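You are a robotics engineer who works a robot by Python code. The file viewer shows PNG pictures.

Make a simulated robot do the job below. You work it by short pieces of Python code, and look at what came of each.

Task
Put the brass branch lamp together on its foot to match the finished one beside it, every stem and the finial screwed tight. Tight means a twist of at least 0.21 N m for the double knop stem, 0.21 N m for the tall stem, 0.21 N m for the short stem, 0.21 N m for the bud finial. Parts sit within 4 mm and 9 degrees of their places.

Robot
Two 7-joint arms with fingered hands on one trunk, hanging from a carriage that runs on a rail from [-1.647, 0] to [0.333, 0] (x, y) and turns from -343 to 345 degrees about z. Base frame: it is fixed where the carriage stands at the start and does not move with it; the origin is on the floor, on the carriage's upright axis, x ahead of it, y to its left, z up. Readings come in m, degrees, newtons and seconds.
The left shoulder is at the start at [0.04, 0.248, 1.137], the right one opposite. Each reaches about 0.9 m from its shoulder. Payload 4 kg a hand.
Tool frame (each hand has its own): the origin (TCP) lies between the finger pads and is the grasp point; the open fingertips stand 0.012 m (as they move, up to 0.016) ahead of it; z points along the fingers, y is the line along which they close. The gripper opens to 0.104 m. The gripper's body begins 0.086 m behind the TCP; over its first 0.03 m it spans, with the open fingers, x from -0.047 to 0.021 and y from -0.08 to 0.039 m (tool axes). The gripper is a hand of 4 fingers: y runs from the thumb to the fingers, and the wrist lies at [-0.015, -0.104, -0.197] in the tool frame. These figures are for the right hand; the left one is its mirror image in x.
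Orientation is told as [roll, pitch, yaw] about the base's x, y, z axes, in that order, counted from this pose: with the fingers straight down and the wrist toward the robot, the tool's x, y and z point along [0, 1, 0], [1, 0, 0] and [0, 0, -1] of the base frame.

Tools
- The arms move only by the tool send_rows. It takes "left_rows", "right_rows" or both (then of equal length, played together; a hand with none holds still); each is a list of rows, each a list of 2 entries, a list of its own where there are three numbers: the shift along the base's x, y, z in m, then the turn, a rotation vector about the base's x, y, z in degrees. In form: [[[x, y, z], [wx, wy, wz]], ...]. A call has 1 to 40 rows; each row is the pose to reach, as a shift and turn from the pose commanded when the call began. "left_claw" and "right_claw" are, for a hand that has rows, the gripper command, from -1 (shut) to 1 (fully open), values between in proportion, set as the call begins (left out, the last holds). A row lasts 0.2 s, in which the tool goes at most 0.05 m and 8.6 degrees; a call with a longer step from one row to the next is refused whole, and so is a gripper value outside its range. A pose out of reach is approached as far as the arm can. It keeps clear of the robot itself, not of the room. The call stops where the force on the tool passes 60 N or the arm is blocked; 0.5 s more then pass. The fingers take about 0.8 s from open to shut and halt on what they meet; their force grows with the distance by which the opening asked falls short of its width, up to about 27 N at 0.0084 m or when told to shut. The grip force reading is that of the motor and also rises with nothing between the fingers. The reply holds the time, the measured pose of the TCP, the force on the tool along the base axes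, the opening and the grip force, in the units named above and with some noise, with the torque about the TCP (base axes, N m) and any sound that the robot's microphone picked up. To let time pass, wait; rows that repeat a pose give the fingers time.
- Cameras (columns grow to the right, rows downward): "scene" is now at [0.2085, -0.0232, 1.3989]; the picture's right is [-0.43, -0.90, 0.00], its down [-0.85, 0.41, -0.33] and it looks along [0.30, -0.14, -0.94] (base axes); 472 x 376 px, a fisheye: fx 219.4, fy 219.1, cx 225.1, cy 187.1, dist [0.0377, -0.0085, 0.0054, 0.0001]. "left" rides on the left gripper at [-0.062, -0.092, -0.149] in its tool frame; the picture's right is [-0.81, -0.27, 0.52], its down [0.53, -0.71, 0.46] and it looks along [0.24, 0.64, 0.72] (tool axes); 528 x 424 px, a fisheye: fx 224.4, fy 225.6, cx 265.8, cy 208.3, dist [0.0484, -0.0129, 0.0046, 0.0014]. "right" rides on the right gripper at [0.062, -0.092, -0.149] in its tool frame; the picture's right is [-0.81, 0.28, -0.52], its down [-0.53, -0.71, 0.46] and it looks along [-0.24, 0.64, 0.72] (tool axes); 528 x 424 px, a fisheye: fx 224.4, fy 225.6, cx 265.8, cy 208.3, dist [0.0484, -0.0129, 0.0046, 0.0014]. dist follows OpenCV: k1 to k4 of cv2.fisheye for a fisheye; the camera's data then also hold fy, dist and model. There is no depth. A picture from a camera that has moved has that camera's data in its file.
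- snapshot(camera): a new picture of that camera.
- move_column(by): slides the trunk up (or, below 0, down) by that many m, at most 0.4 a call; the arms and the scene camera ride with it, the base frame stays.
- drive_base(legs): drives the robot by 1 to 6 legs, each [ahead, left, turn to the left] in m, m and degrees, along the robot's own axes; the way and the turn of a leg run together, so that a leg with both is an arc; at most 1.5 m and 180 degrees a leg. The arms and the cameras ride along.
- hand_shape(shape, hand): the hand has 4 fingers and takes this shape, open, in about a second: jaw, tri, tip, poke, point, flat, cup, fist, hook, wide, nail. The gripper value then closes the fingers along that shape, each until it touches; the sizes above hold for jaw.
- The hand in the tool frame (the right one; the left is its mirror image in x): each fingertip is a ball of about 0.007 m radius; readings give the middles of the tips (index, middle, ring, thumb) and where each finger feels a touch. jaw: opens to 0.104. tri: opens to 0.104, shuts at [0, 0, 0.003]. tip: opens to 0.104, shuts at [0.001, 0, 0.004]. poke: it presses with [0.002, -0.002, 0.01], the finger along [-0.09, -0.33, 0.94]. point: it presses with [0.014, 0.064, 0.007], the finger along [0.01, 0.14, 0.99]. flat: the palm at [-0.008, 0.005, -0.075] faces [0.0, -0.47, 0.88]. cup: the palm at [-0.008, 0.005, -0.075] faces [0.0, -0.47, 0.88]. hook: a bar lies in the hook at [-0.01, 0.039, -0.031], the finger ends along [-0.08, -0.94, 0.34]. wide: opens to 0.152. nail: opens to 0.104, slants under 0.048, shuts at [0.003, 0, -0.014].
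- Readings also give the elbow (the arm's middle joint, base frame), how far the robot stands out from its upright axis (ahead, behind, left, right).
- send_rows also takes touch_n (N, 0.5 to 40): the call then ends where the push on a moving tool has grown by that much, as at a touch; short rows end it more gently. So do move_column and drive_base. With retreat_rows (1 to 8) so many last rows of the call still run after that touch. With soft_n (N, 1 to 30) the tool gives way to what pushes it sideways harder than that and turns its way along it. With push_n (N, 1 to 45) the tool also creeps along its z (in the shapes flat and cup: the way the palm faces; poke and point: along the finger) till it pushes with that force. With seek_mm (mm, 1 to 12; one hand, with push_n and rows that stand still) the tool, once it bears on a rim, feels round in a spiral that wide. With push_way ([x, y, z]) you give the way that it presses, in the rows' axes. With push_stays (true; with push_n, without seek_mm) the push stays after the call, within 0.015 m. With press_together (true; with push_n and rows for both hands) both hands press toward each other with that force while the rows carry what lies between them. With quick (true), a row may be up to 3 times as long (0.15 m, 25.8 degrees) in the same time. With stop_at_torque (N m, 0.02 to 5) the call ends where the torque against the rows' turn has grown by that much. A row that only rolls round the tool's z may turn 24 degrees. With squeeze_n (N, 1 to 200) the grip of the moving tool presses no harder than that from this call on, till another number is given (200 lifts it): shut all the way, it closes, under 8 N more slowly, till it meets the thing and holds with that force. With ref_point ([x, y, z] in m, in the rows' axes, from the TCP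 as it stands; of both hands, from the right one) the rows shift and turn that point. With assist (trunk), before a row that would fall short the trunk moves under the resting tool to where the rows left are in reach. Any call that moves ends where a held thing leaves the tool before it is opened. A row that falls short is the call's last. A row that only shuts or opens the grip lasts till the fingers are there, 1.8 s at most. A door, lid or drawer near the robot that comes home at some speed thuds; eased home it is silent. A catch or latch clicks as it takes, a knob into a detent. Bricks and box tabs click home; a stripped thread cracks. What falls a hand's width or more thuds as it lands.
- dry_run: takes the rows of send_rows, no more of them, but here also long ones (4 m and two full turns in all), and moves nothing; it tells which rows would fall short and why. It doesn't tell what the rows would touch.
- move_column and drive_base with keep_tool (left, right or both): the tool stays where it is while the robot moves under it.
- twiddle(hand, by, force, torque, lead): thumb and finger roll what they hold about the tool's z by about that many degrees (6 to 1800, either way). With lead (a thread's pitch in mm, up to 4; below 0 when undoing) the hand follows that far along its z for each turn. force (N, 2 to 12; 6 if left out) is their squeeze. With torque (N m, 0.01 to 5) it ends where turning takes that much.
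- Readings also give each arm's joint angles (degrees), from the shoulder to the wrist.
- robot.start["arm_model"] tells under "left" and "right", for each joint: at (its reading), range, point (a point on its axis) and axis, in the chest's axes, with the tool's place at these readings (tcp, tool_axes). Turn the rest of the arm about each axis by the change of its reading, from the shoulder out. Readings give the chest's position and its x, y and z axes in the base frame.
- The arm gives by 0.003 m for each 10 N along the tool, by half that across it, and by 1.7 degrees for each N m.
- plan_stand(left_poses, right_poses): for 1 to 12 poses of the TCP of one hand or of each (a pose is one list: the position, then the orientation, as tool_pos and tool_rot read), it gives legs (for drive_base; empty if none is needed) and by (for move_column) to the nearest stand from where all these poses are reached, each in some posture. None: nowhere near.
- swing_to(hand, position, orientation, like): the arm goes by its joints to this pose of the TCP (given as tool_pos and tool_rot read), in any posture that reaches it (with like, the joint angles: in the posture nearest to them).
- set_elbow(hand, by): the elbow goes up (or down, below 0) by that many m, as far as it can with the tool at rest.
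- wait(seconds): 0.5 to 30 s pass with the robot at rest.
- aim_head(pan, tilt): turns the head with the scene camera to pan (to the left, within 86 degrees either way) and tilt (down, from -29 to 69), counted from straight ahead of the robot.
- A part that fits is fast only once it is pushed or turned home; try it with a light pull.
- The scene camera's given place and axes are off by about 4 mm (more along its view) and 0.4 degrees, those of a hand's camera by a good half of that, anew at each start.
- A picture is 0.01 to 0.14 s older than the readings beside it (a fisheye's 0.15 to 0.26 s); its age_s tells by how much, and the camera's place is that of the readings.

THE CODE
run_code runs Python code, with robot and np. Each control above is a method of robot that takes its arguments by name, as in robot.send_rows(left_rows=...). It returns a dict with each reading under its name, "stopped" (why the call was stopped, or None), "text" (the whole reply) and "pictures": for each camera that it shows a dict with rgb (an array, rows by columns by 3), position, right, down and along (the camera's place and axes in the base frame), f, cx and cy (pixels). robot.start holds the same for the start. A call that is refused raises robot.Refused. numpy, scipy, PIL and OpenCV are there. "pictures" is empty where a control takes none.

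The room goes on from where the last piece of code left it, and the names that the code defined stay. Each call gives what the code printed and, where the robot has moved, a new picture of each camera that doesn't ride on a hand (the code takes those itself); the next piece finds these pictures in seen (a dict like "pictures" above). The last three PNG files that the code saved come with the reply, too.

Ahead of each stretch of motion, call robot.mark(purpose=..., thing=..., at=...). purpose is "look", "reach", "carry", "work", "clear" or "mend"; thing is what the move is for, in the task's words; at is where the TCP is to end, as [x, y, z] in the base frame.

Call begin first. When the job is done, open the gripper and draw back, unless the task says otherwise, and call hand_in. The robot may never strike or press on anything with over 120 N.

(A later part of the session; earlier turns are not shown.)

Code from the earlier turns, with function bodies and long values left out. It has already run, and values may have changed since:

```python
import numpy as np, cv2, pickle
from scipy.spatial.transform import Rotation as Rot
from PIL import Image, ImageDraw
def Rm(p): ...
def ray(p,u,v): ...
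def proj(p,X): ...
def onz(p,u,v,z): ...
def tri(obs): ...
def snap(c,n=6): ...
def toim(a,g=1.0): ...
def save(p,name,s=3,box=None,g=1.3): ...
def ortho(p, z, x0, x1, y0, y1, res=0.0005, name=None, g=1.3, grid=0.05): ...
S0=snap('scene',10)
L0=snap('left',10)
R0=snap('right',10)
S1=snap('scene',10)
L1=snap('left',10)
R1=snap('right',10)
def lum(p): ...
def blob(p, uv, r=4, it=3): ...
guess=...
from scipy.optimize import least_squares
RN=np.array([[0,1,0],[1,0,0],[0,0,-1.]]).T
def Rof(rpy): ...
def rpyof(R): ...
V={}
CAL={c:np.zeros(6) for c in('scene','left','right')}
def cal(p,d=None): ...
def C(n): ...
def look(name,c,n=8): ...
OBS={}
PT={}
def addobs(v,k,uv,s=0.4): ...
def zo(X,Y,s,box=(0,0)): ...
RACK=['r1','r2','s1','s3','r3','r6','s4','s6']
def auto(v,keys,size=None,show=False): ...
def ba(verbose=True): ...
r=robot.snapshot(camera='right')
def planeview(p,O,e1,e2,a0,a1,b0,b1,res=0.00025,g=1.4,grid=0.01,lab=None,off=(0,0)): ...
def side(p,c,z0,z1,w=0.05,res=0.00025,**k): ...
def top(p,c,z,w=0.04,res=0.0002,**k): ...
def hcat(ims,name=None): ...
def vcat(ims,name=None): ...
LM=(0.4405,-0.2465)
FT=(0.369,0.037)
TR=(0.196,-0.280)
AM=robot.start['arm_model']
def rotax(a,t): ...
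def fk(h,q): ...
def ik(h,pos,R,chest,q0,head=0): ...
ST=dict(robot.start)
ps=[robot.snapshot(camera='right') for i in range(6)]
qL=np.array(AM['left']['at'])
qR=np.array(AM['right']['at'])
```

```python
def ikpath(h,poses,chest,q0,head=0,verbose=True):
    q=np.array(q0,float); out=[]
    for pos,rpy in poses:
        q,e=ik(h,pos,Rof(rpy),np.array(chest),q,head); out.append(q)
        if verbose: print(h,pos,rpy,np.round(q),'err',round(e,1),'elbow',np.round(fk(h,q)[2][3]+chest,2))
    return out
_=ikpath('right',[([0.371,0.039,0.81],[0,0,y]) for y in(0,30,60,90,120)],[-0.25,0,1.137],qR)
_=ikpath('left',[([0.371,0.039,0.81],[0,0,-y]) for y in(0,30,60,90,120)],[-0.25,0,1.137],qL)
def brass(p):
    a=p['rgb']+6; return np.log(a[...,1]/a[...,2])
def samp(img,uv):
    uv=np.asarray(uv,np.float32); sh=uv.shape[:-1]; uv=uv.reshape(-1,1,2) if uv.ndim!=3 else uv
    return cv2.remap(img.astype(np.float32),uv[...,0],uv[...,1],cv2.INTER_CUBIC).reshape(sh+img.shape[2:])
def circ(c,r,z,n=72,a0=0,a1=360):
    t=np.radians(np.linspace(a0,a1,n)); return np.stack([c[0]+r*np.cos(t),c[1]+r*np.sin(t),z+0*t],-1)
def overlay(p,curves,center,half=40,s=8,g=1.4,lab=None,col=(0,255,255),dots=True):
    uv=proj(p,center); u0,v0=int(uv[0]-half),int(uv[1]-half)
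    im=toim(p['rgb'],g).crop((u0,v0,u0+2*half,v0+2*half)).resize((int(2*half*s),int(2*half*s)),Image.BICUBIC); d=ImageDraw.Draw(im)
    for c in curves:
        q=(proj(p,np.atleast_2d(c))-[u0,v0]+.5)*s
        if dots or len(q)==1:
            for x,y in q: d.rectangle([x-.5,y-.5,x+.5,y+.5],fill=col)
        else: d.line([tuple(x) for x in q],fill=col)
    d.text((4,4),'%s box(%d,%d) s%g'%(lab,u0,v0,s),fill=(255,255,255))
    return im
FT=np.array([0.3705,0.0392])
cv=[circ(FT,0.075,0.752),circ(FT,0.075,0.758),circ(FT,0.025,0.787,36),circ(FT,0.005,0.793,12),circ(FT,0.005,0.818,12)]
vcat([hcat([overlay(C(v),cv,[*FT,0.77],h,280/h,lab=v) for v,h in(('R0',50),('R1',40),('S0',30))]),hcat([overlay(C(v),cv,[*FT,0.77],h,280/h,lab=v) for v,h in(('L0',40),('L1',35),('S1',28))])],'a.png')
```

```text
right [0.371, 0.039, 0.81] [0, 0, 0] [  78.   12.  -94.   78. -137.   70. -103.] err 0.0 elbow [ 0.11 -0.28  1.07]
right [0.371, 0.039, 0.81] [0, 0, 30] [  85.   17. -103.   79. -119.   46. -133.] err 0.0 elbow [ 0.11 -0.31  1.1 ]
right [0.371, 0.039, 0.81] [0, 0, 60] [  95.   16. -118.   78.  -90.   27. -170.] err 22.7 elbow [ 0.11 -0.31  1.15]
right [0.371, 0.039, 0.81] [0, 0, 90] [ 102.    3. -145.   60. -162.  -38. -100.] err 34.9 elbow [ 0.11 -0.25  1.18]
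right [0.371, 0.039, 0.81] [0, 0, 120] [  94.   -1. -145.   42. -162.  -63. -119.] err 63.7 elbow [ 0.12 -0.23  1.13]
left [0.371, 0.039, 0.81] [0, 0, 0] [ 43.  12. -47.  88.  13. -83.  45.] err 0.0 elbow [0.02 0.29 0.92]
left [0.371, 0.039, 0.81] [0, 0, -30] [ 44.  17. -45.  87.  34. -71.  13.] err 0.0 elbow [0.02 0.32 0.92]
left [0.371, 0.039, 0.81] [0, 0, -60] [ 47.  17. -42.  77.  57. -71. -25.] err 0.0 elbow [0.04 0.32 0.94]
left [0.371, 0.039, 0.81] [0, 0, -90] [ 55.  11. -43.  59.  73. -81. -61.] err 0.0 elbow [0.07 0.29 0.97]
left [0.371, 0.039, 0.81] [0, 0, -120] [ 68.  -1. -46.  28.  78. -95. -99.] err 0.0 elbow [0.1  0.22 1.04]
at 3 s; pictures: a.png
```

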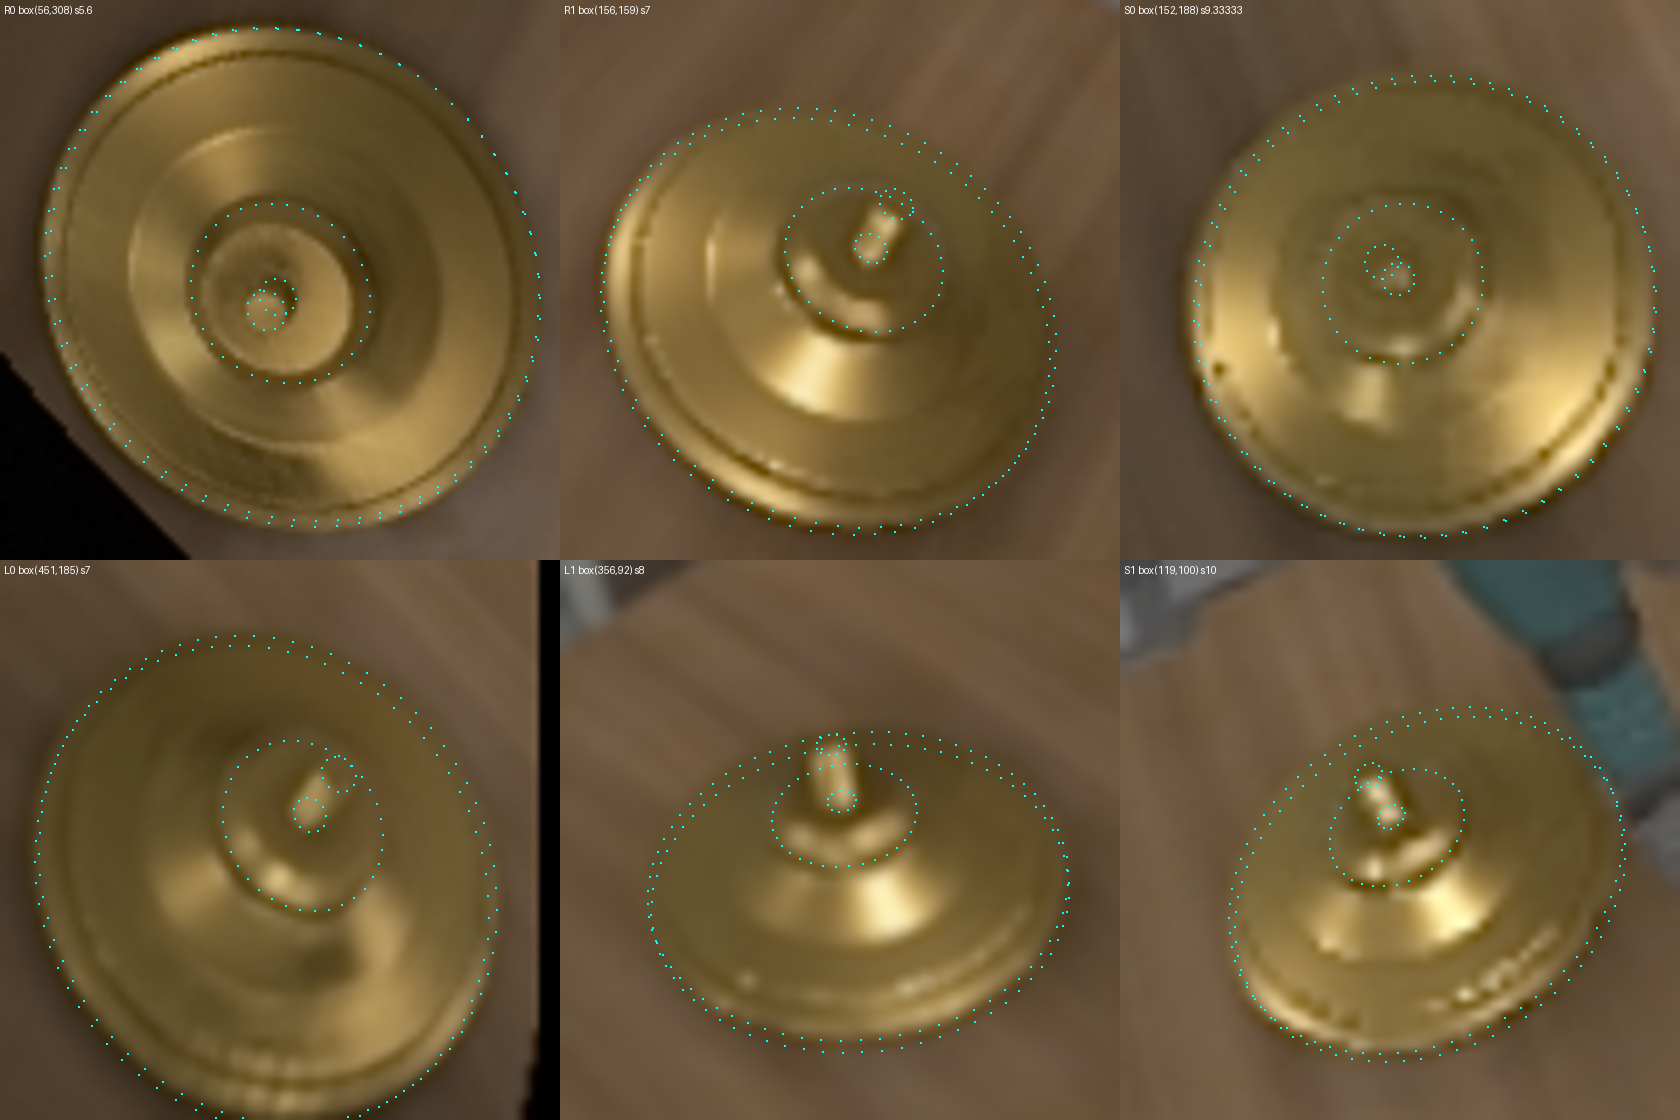

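```python
from scipy.spatial.transform import Slerp
EST={}; LOG=[]
def upd(r,targets=None,reset=False):
    global ST
    ST=r; LOG.append({k:v for k,v in r.items() if k not in('pictures',)})
    for h in('left','right'):
        pm=np.array(r[h+'_tool_pos']); Rr=Rof(r[h+'_tool_rot'])
        if reset or h not in EST or (r['stopped'] and targets and h in targets): EST[h]=(pm,Rr); continue
        p,R=targets[h] if targets and h in targets else EST[h]
        if np.linalg.norm(pm-p)>0.004 and np.linalg.norm(r[h+'_force'])<3: EST[h]=(pm,Rr); continue
        g=0.35 if np.linalg.norm(r[h+'_force'])<3 else 0
        w=Rot.from_matrix(Rr@R.T).as_rotvec()
        EST[h]=(p+g*(pm-p),Rot.from_rotvec(g*w).as_matrix()@R)
def show(r,hs=('left','right')):
    print('t',r['clock'],'stopped:',r['stopped'],'chest',r['chest position'])
    for h in hs:
        print(' ',h,r[h+'_tool_pos'],r[h+'_tool_rot'],'F',r[h+'_force'],'T',r[h+'_torque'],'w',r[h+'_width'],'g',r[h+'_finger_force'],r[h+'_shape'],'q',r[h+'_joint angles'],'elb',r[h+'_elbow'])
    known=('clock','trunk travel','robot x','stands out','chest','head pan')
    for l in r['text'].split('\n'):
        if l.startswith(known): continue
        if any(l.startswith(h+'_'+s) for h in('left','right') for s in('tool_pos','tool_rot','force:','torque','width','finger_force','shape','fingertips','joint','elbow')): continue
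        if l.strip(): print('  >',l)
def asR(o): return Rof(o) if np.shape(o)==(3,) else np.array(o)
def dense(h,wps,step,ang,blend=0.02,start=None):
    p0,R0_=EST[h] if start is None else start
    Ps=[p0]+[np.array(w[0],float) for w in wps]; Rs=[R0_]+[asR(w[1]) for w in wps]
    PP=[p0];QQ=[Rot.from_matrix(R0_).as_quat()]
    for i in range(len(wps)):
        w=Rot.from_matrix(Rs[i+1]@Rs[i].T).as_rotvec(); L=np.linalg.norm(Ps[i+1]-Ps[i])
        n=max(1,int(np.ceil(max(L/0.001,np.degrees(np.linalg.norm(w))/0.18))))
        for k in range(1,n+1):
            PP.append(Ps[i]+(Ps[i+1]-Ps[i])*k/n); q=(Rot.from_rotvec(w*k/n)*Rot.from_matrix(Rs[i])).as_quat()
            QQ.append(q if q@QQ[-1]>0 else -q)
    PP=np.array(PP);QQ=np.array(QQ); m=min(int(blend/0.001),len(PP)//2-1)
    if len(wps)>1 and m>1:
        def sm(A):
            B=np.vstack([2*A[0]-A[m:0:-1],A,2*A[-1]-A[-2:-m-2:-1]]); k=np.ones(2*m+1)/(2*m+1)
            return np.stack([np.convolve(B[:,j],k,'valid') for j in range(A.shape[1])],1)
        PP=sm(PP);QQ=sm(QQ)
    RR=Rot.from_quat(QQ)
    c=np.maximum(np.linalg.norm(np.diff(PP,axis=0),axis=1)/step,np.degrees((RR[1:]*RR[:-1].inv()).magnitude())/ang)
    return PP,RR,np.concatenate([[0],np.cumsum(c+1e-9)])
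def plan(left=None,right=None,step=0.042,ang=7.5,blend=0.02,ease=True,hold=0,nmin=1):
    D={h:dense(h,w,step,ang,blend) for h,w in(('left',left),('right',right)) if w is not None}
    T=max(d[2][-1] for d in D.values())
    n=max(nmin,int(np.ceil(T+(1.3 if ease and T>1.5 else 0))))
    w=np.ones(n)
    if ease and T>1.5 and n>=3: w[0]=.5; w[-1]=.35
    f=np.cumsum(w)/w.sum(); rows={}; tg={}; poses={}
    for h,(PP,RR,c) in D.items():
        s=np.clip(f*c[-1],0,c[-1]); P=np.stack([np.interp(s,c,PP[:,j]) for j in range(3)],1); R=Slerp(c,RR)(s)
        W=(R*Rot.from_matrix(EST[h][1]).inv()).as_rotvec(degrees=True)
        rr=[[list(map(float,P[i]-EST[h][0])),list(map(float,W[i]))] for i in range(n)]
        rows[h+'_rows']=rr+[rr[-1]]*hold; tg[h]=(P[-1],R[-1].as_matrix())
    return rows,tg
def go(left=None,right=None,lc=None,rc=None,step=0.042,ang=7.5,blend=0.02,ease=True,hold=0,nmin=1,dry=False,quiet=False,**kw):
    rows,tg=plan(left,right,step,ang,blend,ease,hold,nmin)
    if dry:
        r=robot.dry_run(**rows); print(len(list(rows.values())[0]),'rows:',r['text']); return r
    if lc is not None: kw['left_claw']=lc
    if rc is not None: kw['right_claw']=rc
    r=robot.send_rows(**rows,**kw)
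    upd(r,tg)
    if any(k in kw for k in('push_n','soft_n')):
        for h in tg: EST[h]=(np.array(r[h+'_tool_pos']),Rof(r[h+'_tool_rot']))
    if not quiet: show(r,tuple(tg))
    return r
def rel(h,d=(0,0,0),w=(0,0,0)):
    return (EST[h][0]+np.array(d,float),Rot.from_rotvec(w,degrees=True).as_matrix()@EST[h][1])
def claw(width,full=0.104): return float(np.clip(2*width/full-1,-1,1))
def drive_to(x,**k):
    r=robot.drive_base(legs=[[float(x-ST['chest position'][0]),0,0]],**k); upd(r,reset=True); show(r); return r
ST={'chest position':[-0.351,0,1.137]}
robot.mark(purpose="reach",thing="double knop stem",at=[-0.14,0.364,1.083])
drive_to(-0.55)
S2=look('S2','scene');L2=look('L2','left');R2=look('R2','right')
save(S2,'a.png',7,(130,110,330,270))
save(L2,'b.png',2.5); save(R2,'c.png',2.5)
```

```text
t 4.8 stopped: None chest [-0.5489, -0.0, 1.1365]
  left [-0.137, 0.3638, 1.086] [0.0, 0.0, 0.0] F [-0.4, 0.5, 0.0] T [-0.01, -0.02, 0.0] w 0.1037 g 0.1 jaw q [12.7, 77.8, 20.3, 132.3, 78.8, -94.2, 37.3] elb [-0.4693, 0.5678, 1.0867]
  right [-0.011, -0.0401, 1.0326] [0.0, 0.0, -0.1] F [0.4, 1.2, 0.4] T [-0.01, 0.05, 0.04] w 0.1035 g 0.0 jaw q [94.3, 30.3, -80.3, 107.6, -118.9, 91.1, -105.4] elb [-0.2145, -0.3871, 1.1665]
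at 5 s; pictures: scene, a.png, b.png, c.png
```

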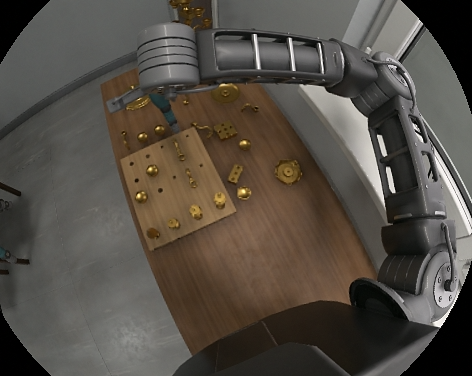

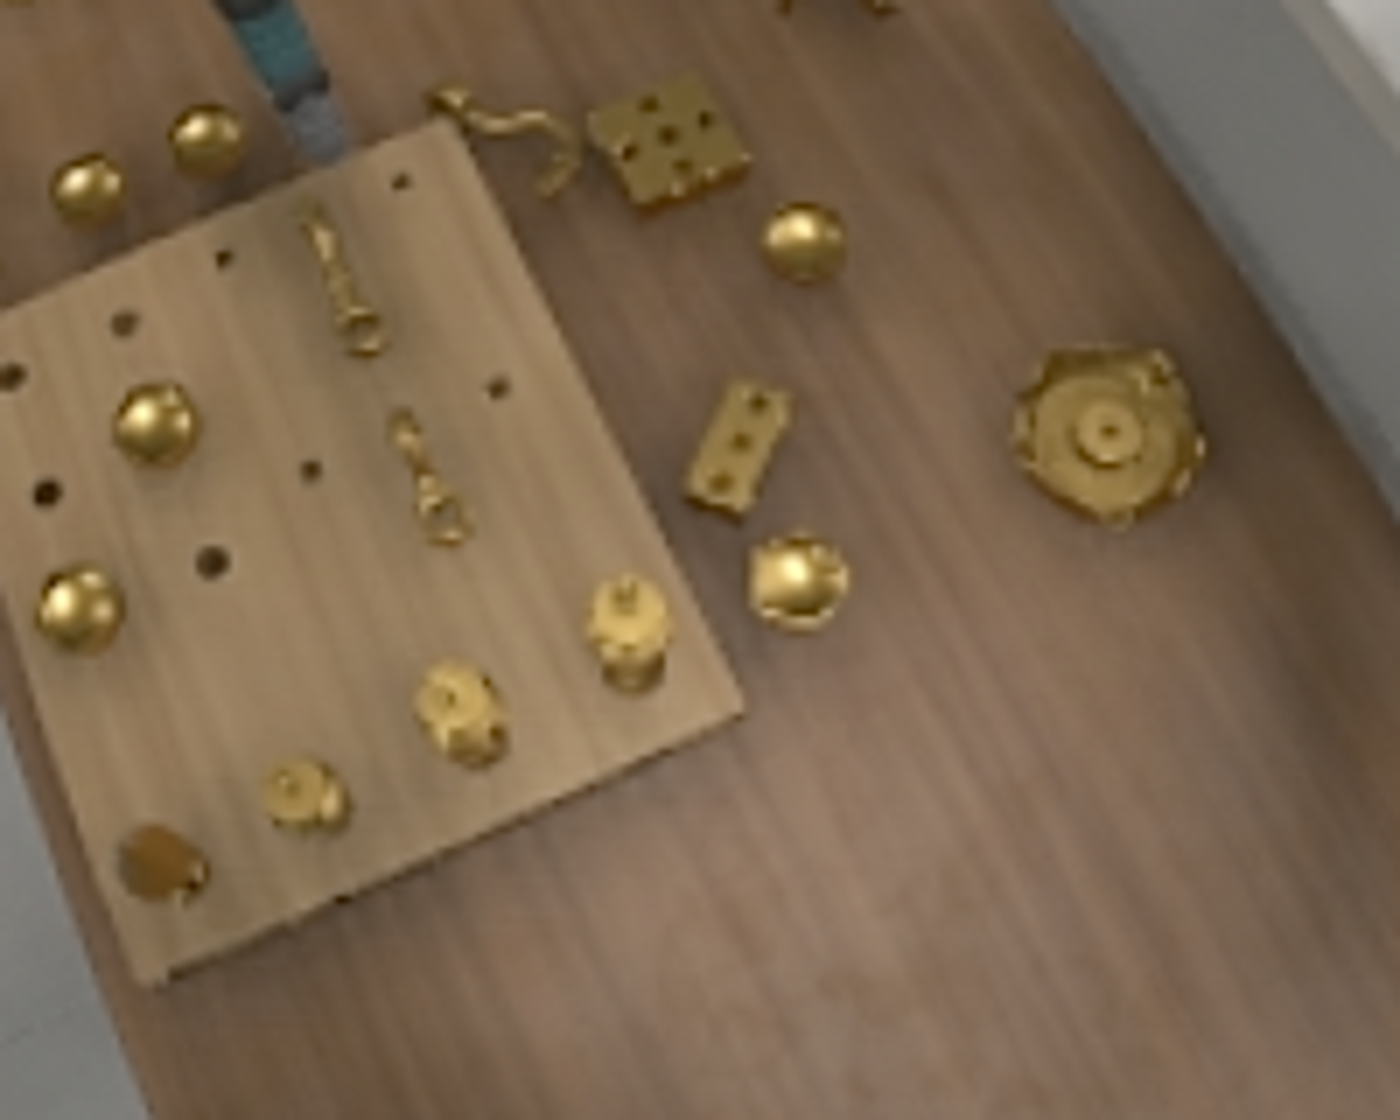

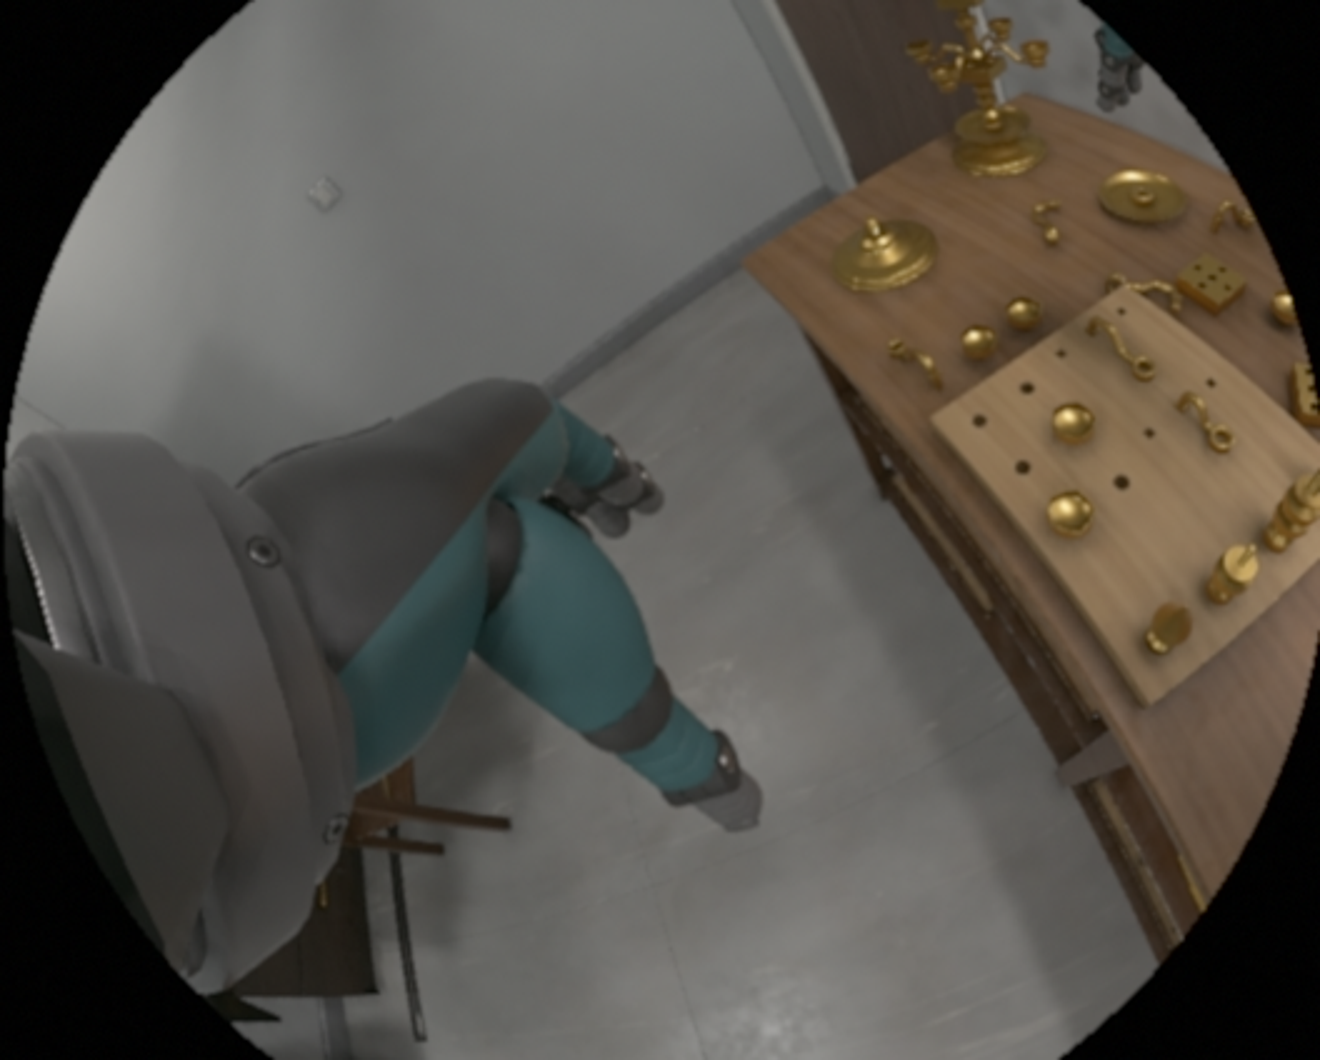

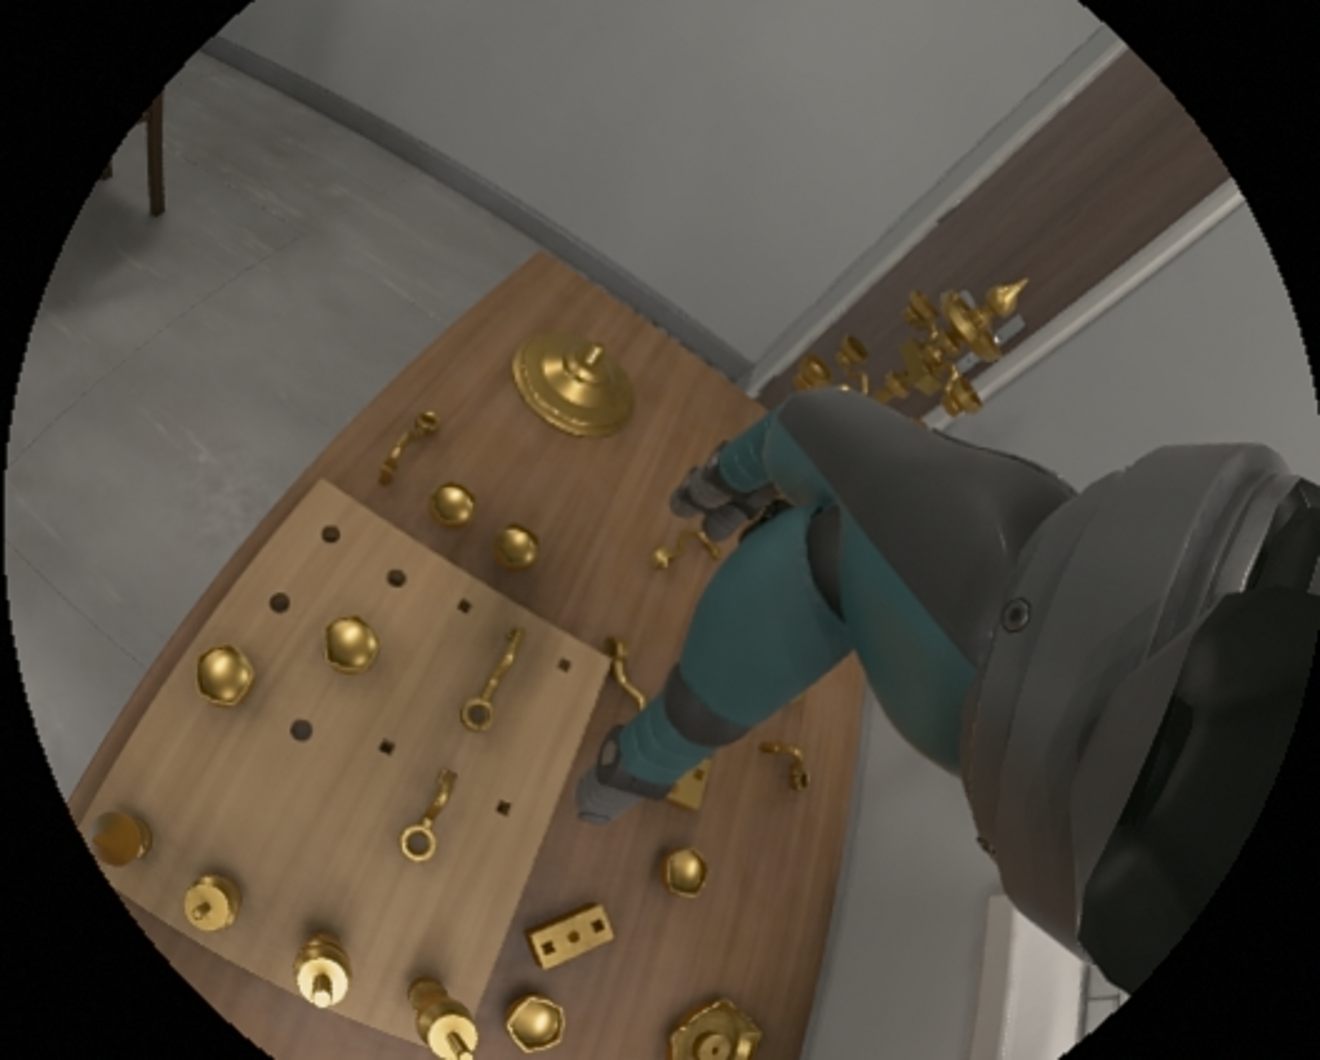

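```python
print(auto('S2',RACK),auto('L2',RACK),auto('R2',RACK))
addobs('L2','tc',zo(743,262,2.5),.7);addobs('R2','tc',zo(543,251,2.5),.7)
VN={}
def ba(verbose=True,res_views=None):
    ks=sorted({k for v,k in OBS}); cams=['scene','left','right']; vs=sorted({v for v,k in OBS}); n0=18+3*len(ks)
    byv={v:[k for (vv,k) in OBS if vv==v] for v in vs}
    UV={v:np.array([OBS[(v,k)][0] for k in byv[v]]) for v in vs}; SG={v:np.array([[OBS[(v,k)][1]] for k in byv[v]]) for v in vs}
    IDX={v:[ks.index(k) for k in byv[v]] for v in vs}; P0=np.array([PT[k] for k in ks]); rk=[i for i,k in enumerate(ks) if k in RACK]
    def res(x):
        cl={c:x[6*i:6*i+6] for i,c in enumerate(cams)}; P=x[18:n0].reshape(-1,3); r=[]
        for j,v in enumerate(vs):
            dv=x[n0+6*j:n0+6*j+6]
            q=cal(V[v],cl[V[v]['cam']]+dv,True)
            r.append(((proj(q,P[IDX[v]])-UV[v])/SG[v]).ravel()); r.append(dv[:3]/.0006); r.append(dv[3:]/np.radians(.06))
        for c in cams:
            f=1 if c=='scene' else .6
            r+=[cl[c][:3]/(np.array([.003,.003,.005])*f),cl[c][3:]/(np.radians(.35)*f)]
        r.append((P[rk,2]-P[rk,2].mean())/.0002); r.append(((P-P0)/.1).ravel())
        return np.concatenate(r)
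    x0=np.concatenate([CAL[c] for c in cams]+[PT[k] for k in ks]+[V[v].get('dv',np.zeros(6)) for v in vs])
    s=least_squares(res,x0,loss='soft_l1',x_scale=.001,f_scale=1.5,max_nfev=15)
    for i,c in enumerate(cams): CAL[c]=s.x[6*i:6*i+6]
    for i,k in enumerate(ks): PT[k]=s.x[18+3*i:21+3*i]
    for j,v in enumerate(vs): V[v]['dv']=s.x[n0+6*j:n0+6*j+6]
    sd=np.sqrt(np.diag(np.linalg.inv(s.jac.T@s.jac)))
    if verbose:
        for i,c in enumerate(cams): print(c,np.round(CAL[c][:3]*1e3,1),np.round(np.degrees(CAL[c][3:]),2),'sd',np.round(sd[6*i:6*i+3]*1e3,1),np.round(np.degrees(sd[6*i+3:6*i+6]),2))
        print('; '.join('%s %s'%(k,PT[k]) for k in ks)); print('sd r2',np.round(sd[18+3*ks.index('r2'):21+3*ks.index('r2')]*1e3,1))
        for v in (res_views or vs): print(v,np.round(V[v]['dv'][:3]*1e3,1),np.round(np.degrees(V[v]['dv'][3:]),2),'maxres',np.round(np.abs(proj(C(v),np.array([PT[k] for k in byv[v]]))-UV[v]).max(),2))
def cal(p,d=None,raw=False):
    d=CAL[p['cam']]+p.get('dv',0) if d is None else d
    q=dict(p); R=Rm(p); u,s,vt=np.linalg.svd(R); R=u@vt
    q['position']=p['position']+d[:3]@R
    q['right'],q['down'],q['along']=Rot.from_rotvec(d[3:]).as_matrix().T@R
    return q
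ba()
save(L2,'a.png',10,(430,170,528,280))
save(R2,'b.png',7,(20,300,240,424))
hcat([side(C(v),LM,0.72,1.16,0.12,0.0004,grid=0.02,lab=v) for v in('L2','R2')],'c.png')
```

```text
['r1', 'r2', 's1', 's3', 'r3', 'r6', 's4', 's6'] ['r1', 'r2', 's1', 's3', 'r3', 'r6', 's4', 's6'] ['r1', 'r2', 's1', 's3', 'r3', 'r6', 's4', 's6']
scene [-1.5  0.2  5. ] [-0.31 -0.28 -0.02] sd [2.4 2.3 2.7] [0.2  0.22 0.13]
left [ 1.4 -0.2  0.6] [-0.05  0.   -0.05] sd [1.7 1.5 2.4] [0.14 0.15 0.14]
right [ 0.  -0.8 -5.3] [ 0.03 -0.16 -0.18] sd [1.5 1.5 2.6] [0.14 0.18 0.16]
r1 [0.0568 0.1297 0.7851]; r2 [0.0567 0.0702 0.7851]; r3 [-0.0078  0.1297  0.7851]; r6 [-0.0727  0.0703  0.7851]; s1 [0.0667 0.0156 0.7851]; s3 [ 0.0666 -0.0737  0.7851]; s4 [-0.0527  0.0157  0.7851]; s6 [-0.0528 -0.0739  0.7851]; tc [0.5605 0.1866 0.7567]
sd r2 [2.1 1.7 2.5]
L0 [-0.  0.  0.] [-0. -0.  0.] maxres 0.12
L1 [-0.1 -0.7  0.2] [ 0.03 -0.03 -0.04] maxres 0.95
L2 [ 0.3  0.6 -0.2] [-0.03  0.03  0.04] maxres 0.31
R0 [0.1 0.3 0.1] [-0.02  0.01 -0.02] maxres 0.87
R1 [ 0.2 -0.8  0. ] [0.03 0.01 0.02] maxres 0.21
R2 [-0.3  0.2 -0.3] [-0.01 -0.03 -0.01] maxres 0.18
S0 [ 0.2  0.3 -0.1] [-0.04  0.02 -0.02] maxres 0.25
S1 [-0.4 -0.8  0.1] [ 0.08 -0.04  0.02] maxres 0.19
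S2 [0.1 0.3 0.1] [-0.04  0.01 -0.  ] maxres 0.18
at 5 s; pictures: a.png, b.png, c.png
```

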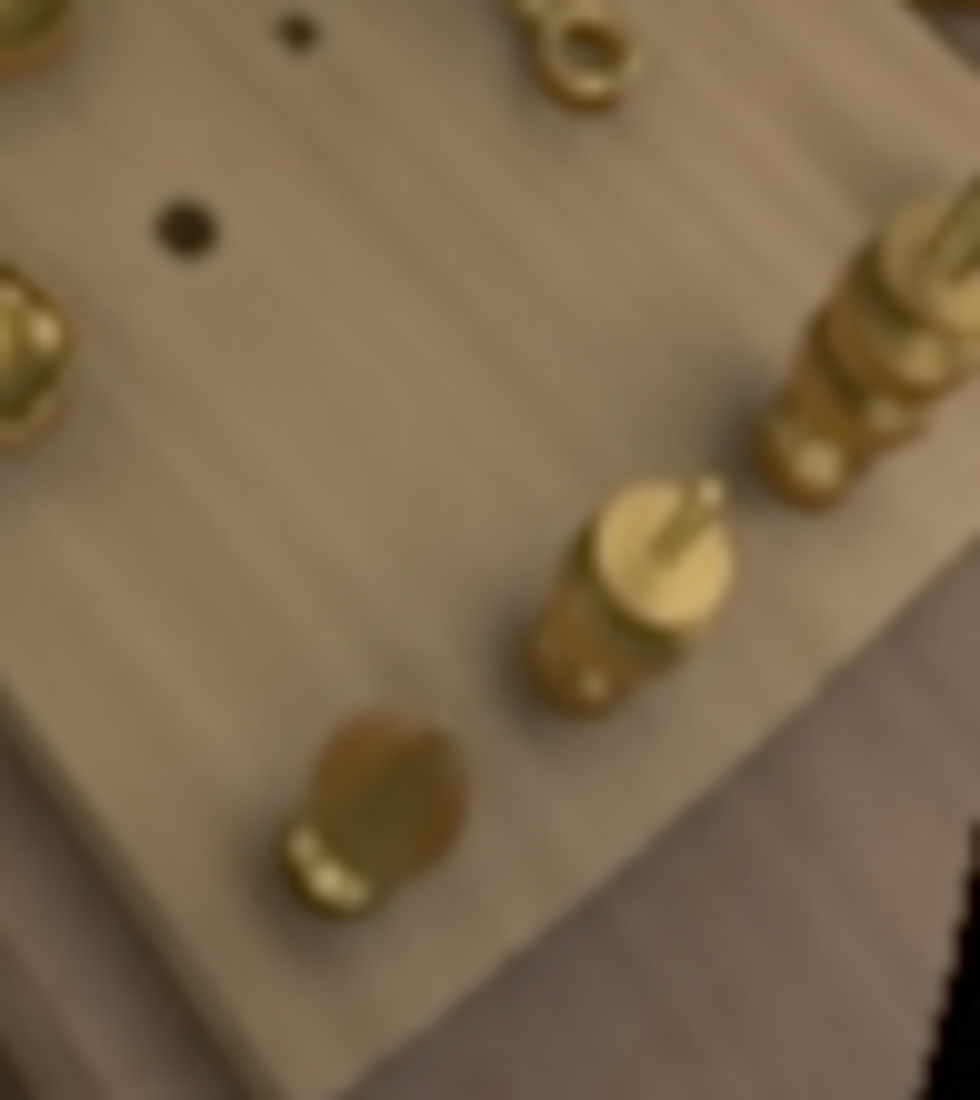

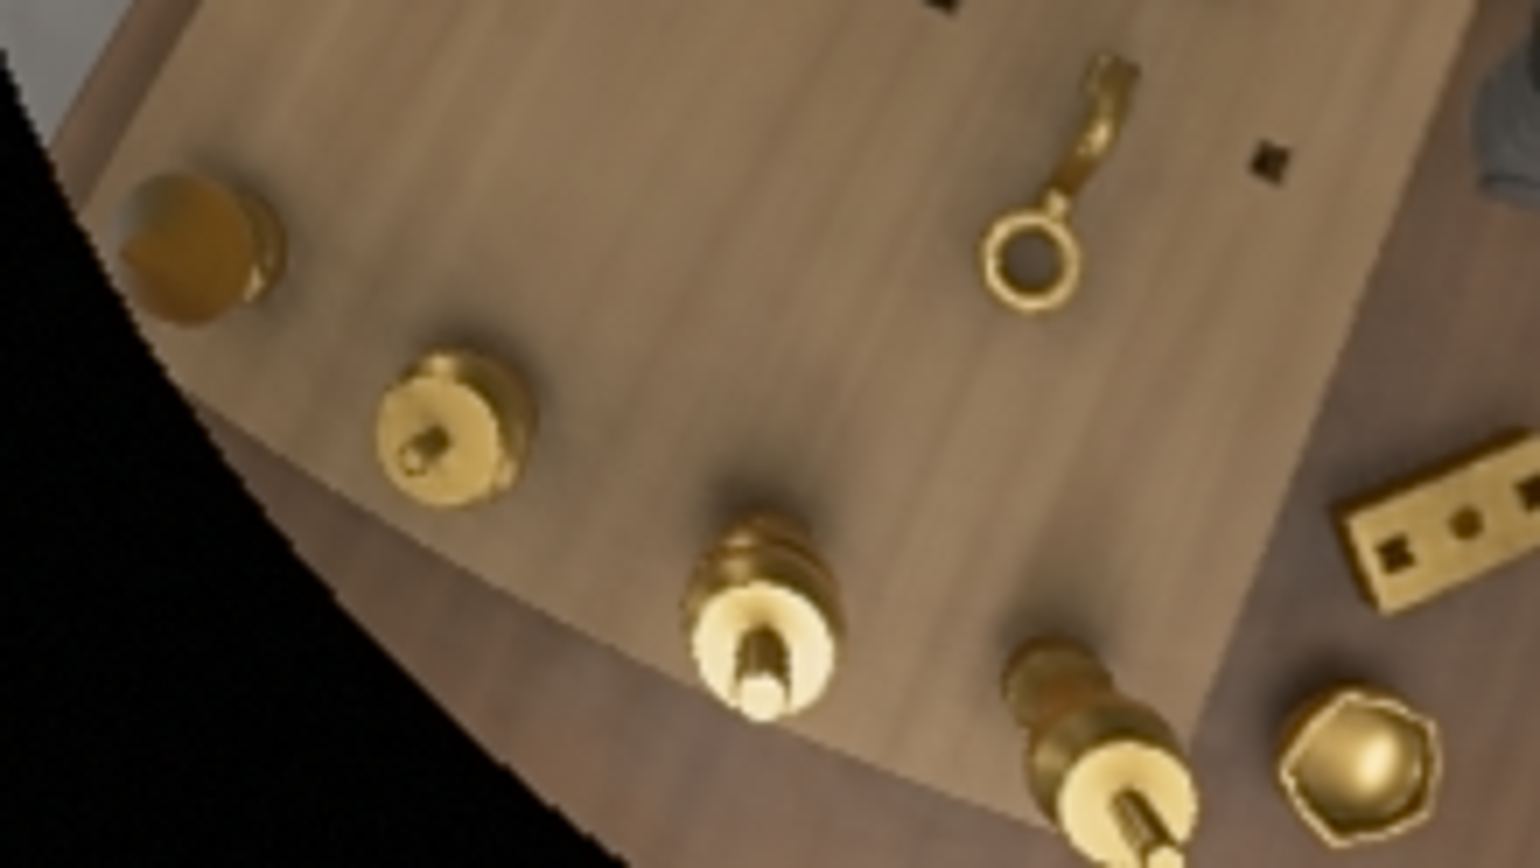

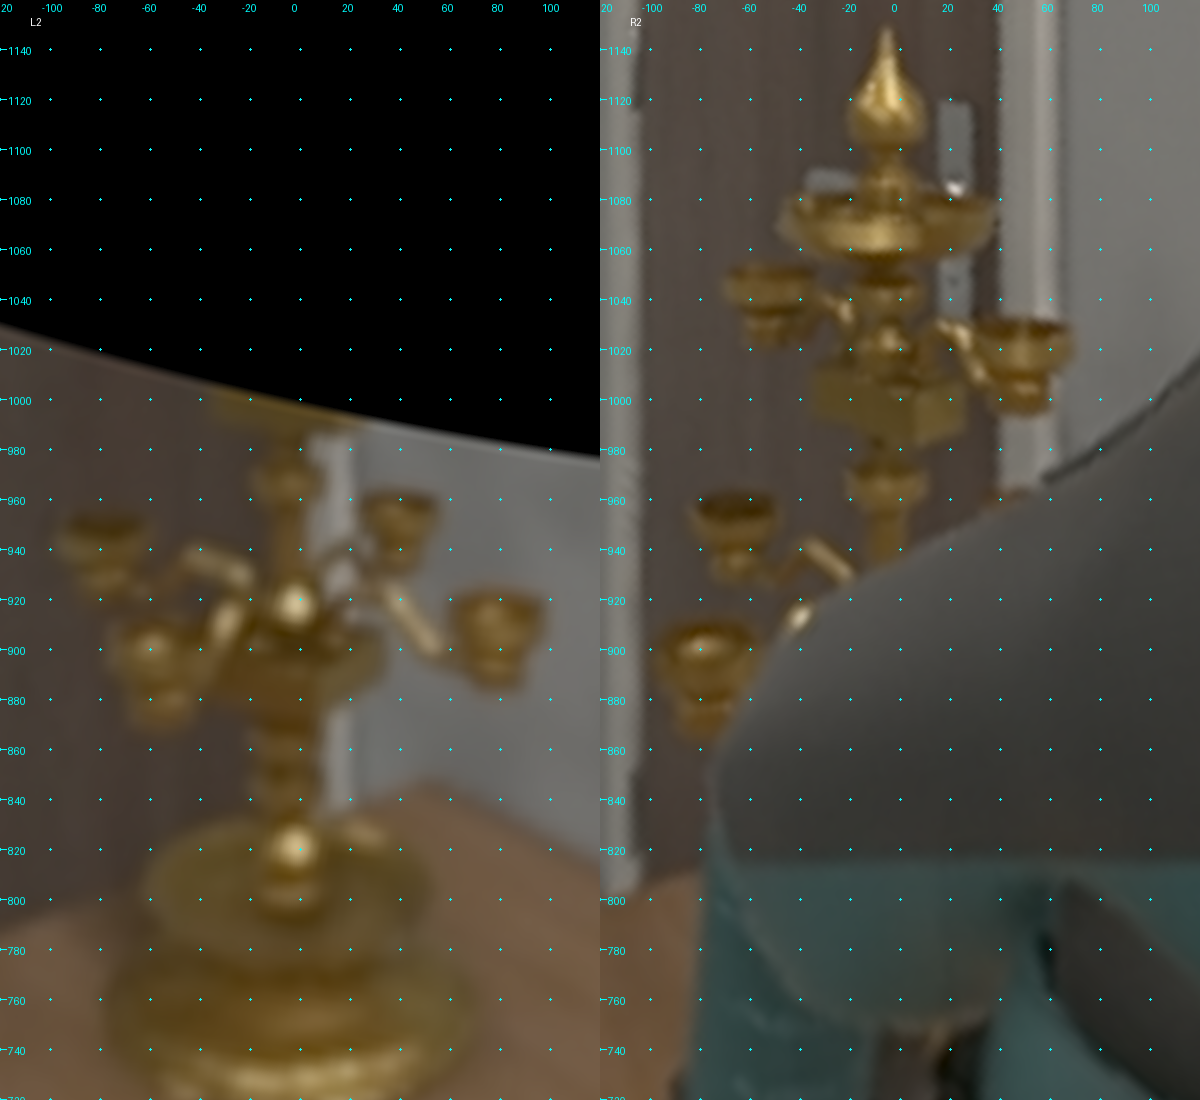

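```python
def T(*obs):
    X,e=tri([(C(v),*uv) for v,uv in obs]); print(X,[tuple(x.tolist()) for x in e]); return X
DKtop=T(('R2',zo(764,650,7,(20,300))),('S1',zo(836,745,8,(125,190))),('S2',zo(458,703,7,(130,110))))
DKtip=T(('R2',zo(762,697,7,(20,300))),('S1',zo(833,760,8,(125,190))),('S2',zo(445,685,7,(130,110))))
SHtop=T(('R2',zo(438,441,7,(20,300))),('L2',zo(663,553,10,(430,170))),('S2',zo(298,793,7,(130,110))))
SHtip=T(('R2',zo(415,459,7,(20,300))),('L2',zo(709,490,10,(430,170))))
TLtop=T(('R2',zo(1128,806,7,(20,300))),('S1',zo(1050,644,8,(125,190))),('S2',zo(628,620,7,(130,110))))
save(S2,'a.png',3)
sill=T(('S1',zo(1025,440,3)),('S2',(297.5,91)))
go(left=[([-0.2,0.14,0.96],[0,0,-40])],right=[([-0.13,-0.27,0.96],[0,0,10])],dry=True)
```

```text
[-0.1929 -0.005   0.8547] [(0.0, -0.3), (0.1, 0.2), (-0.0, -0.1)]
[-0.1933 -0.0042  0.885 ] [(-0.7, -0.3), (0.4, -0.1), (-0.1, -0.1)]
[-0.1924  0.065   0.8336] [(0.2, 0.4), (0.1, 0.6), (-0.2, -0.4)]
[-0.1913  0.0648  0.8588] [(-0.0, 0.1), (-0.0, -0.0)]
[-0.1933 -0.0744  0.865 ] [(-0.9, -0.4), (0.0, 0.4), (0.4, -0.5)]
[-0.0301 -0.396   0.9511] [(-0.7, 0.5), (0.6, -0.5)]
8 rows: left hand would fall short: row 4, 5, 6, 7, 8 (row 4: joint 4 at its end (1 is at the shoulder); short by 0.009 m and 1.0 degrees; the last pose is in reach with the trunk moved by -0.1 m; with assist the robot looks for a place from which the rows are in reach)
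left fingertips at the last pose, as now bent (base frame): [[-0.16, 0.098, 0.955], [-0.149, 0.111, 0.954], [-0.137, 0.123, 0.958], [-0.246, 0.178, 0.956]]
right fingertips at the last pose, as now bent (base frame): [[-0.074, -0.253, 0.957], [-0.07, -0.27, 0.956], [-0.067, -0.286, 0.96], [-0.188, -0.279, 0.958]]
at 5 s; pictures: scene, a.png
```

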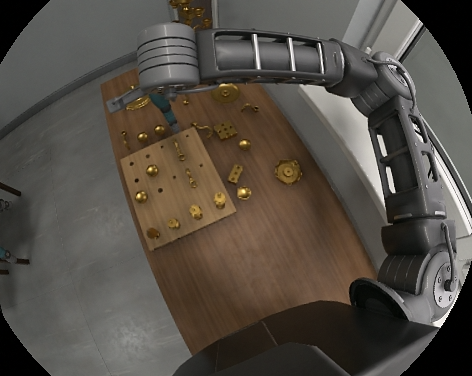

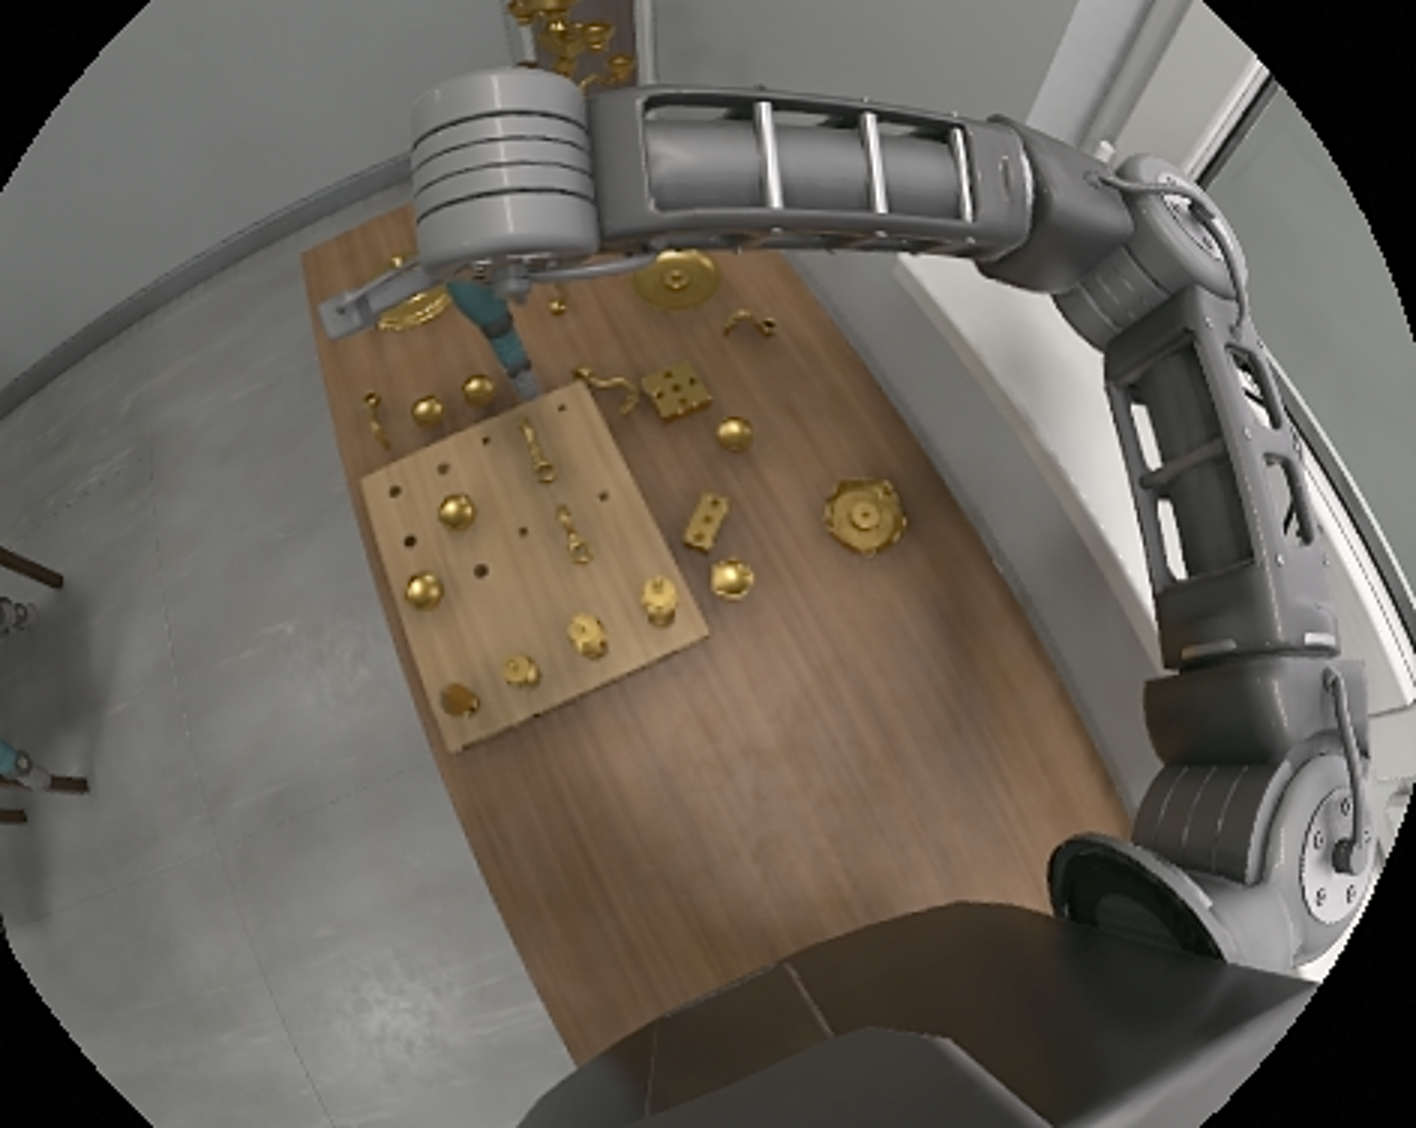

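```python
hcat([overlay(C('S1'),[],sill,60,5,1.0,'S1'),overlay(C('S2'),[],sill,60,5,1.0,'S2'),overlay(C('R2'),[sill],sill,60,5,1.0,'R2')],'a.png')
ims=[planeview(C(v),[0,-0.5,0],[-1,0,0],[0,0,1],-0.7,0.7,0.5,1.5,0.002,1.2,0.1,v) for v in('S0','S1','S2','R2')]
vcat([hcat(ims[:2]),hcat(ims[2:])],'b.png')
```

```text
at 5 s; pictures: a.png, b.png
```

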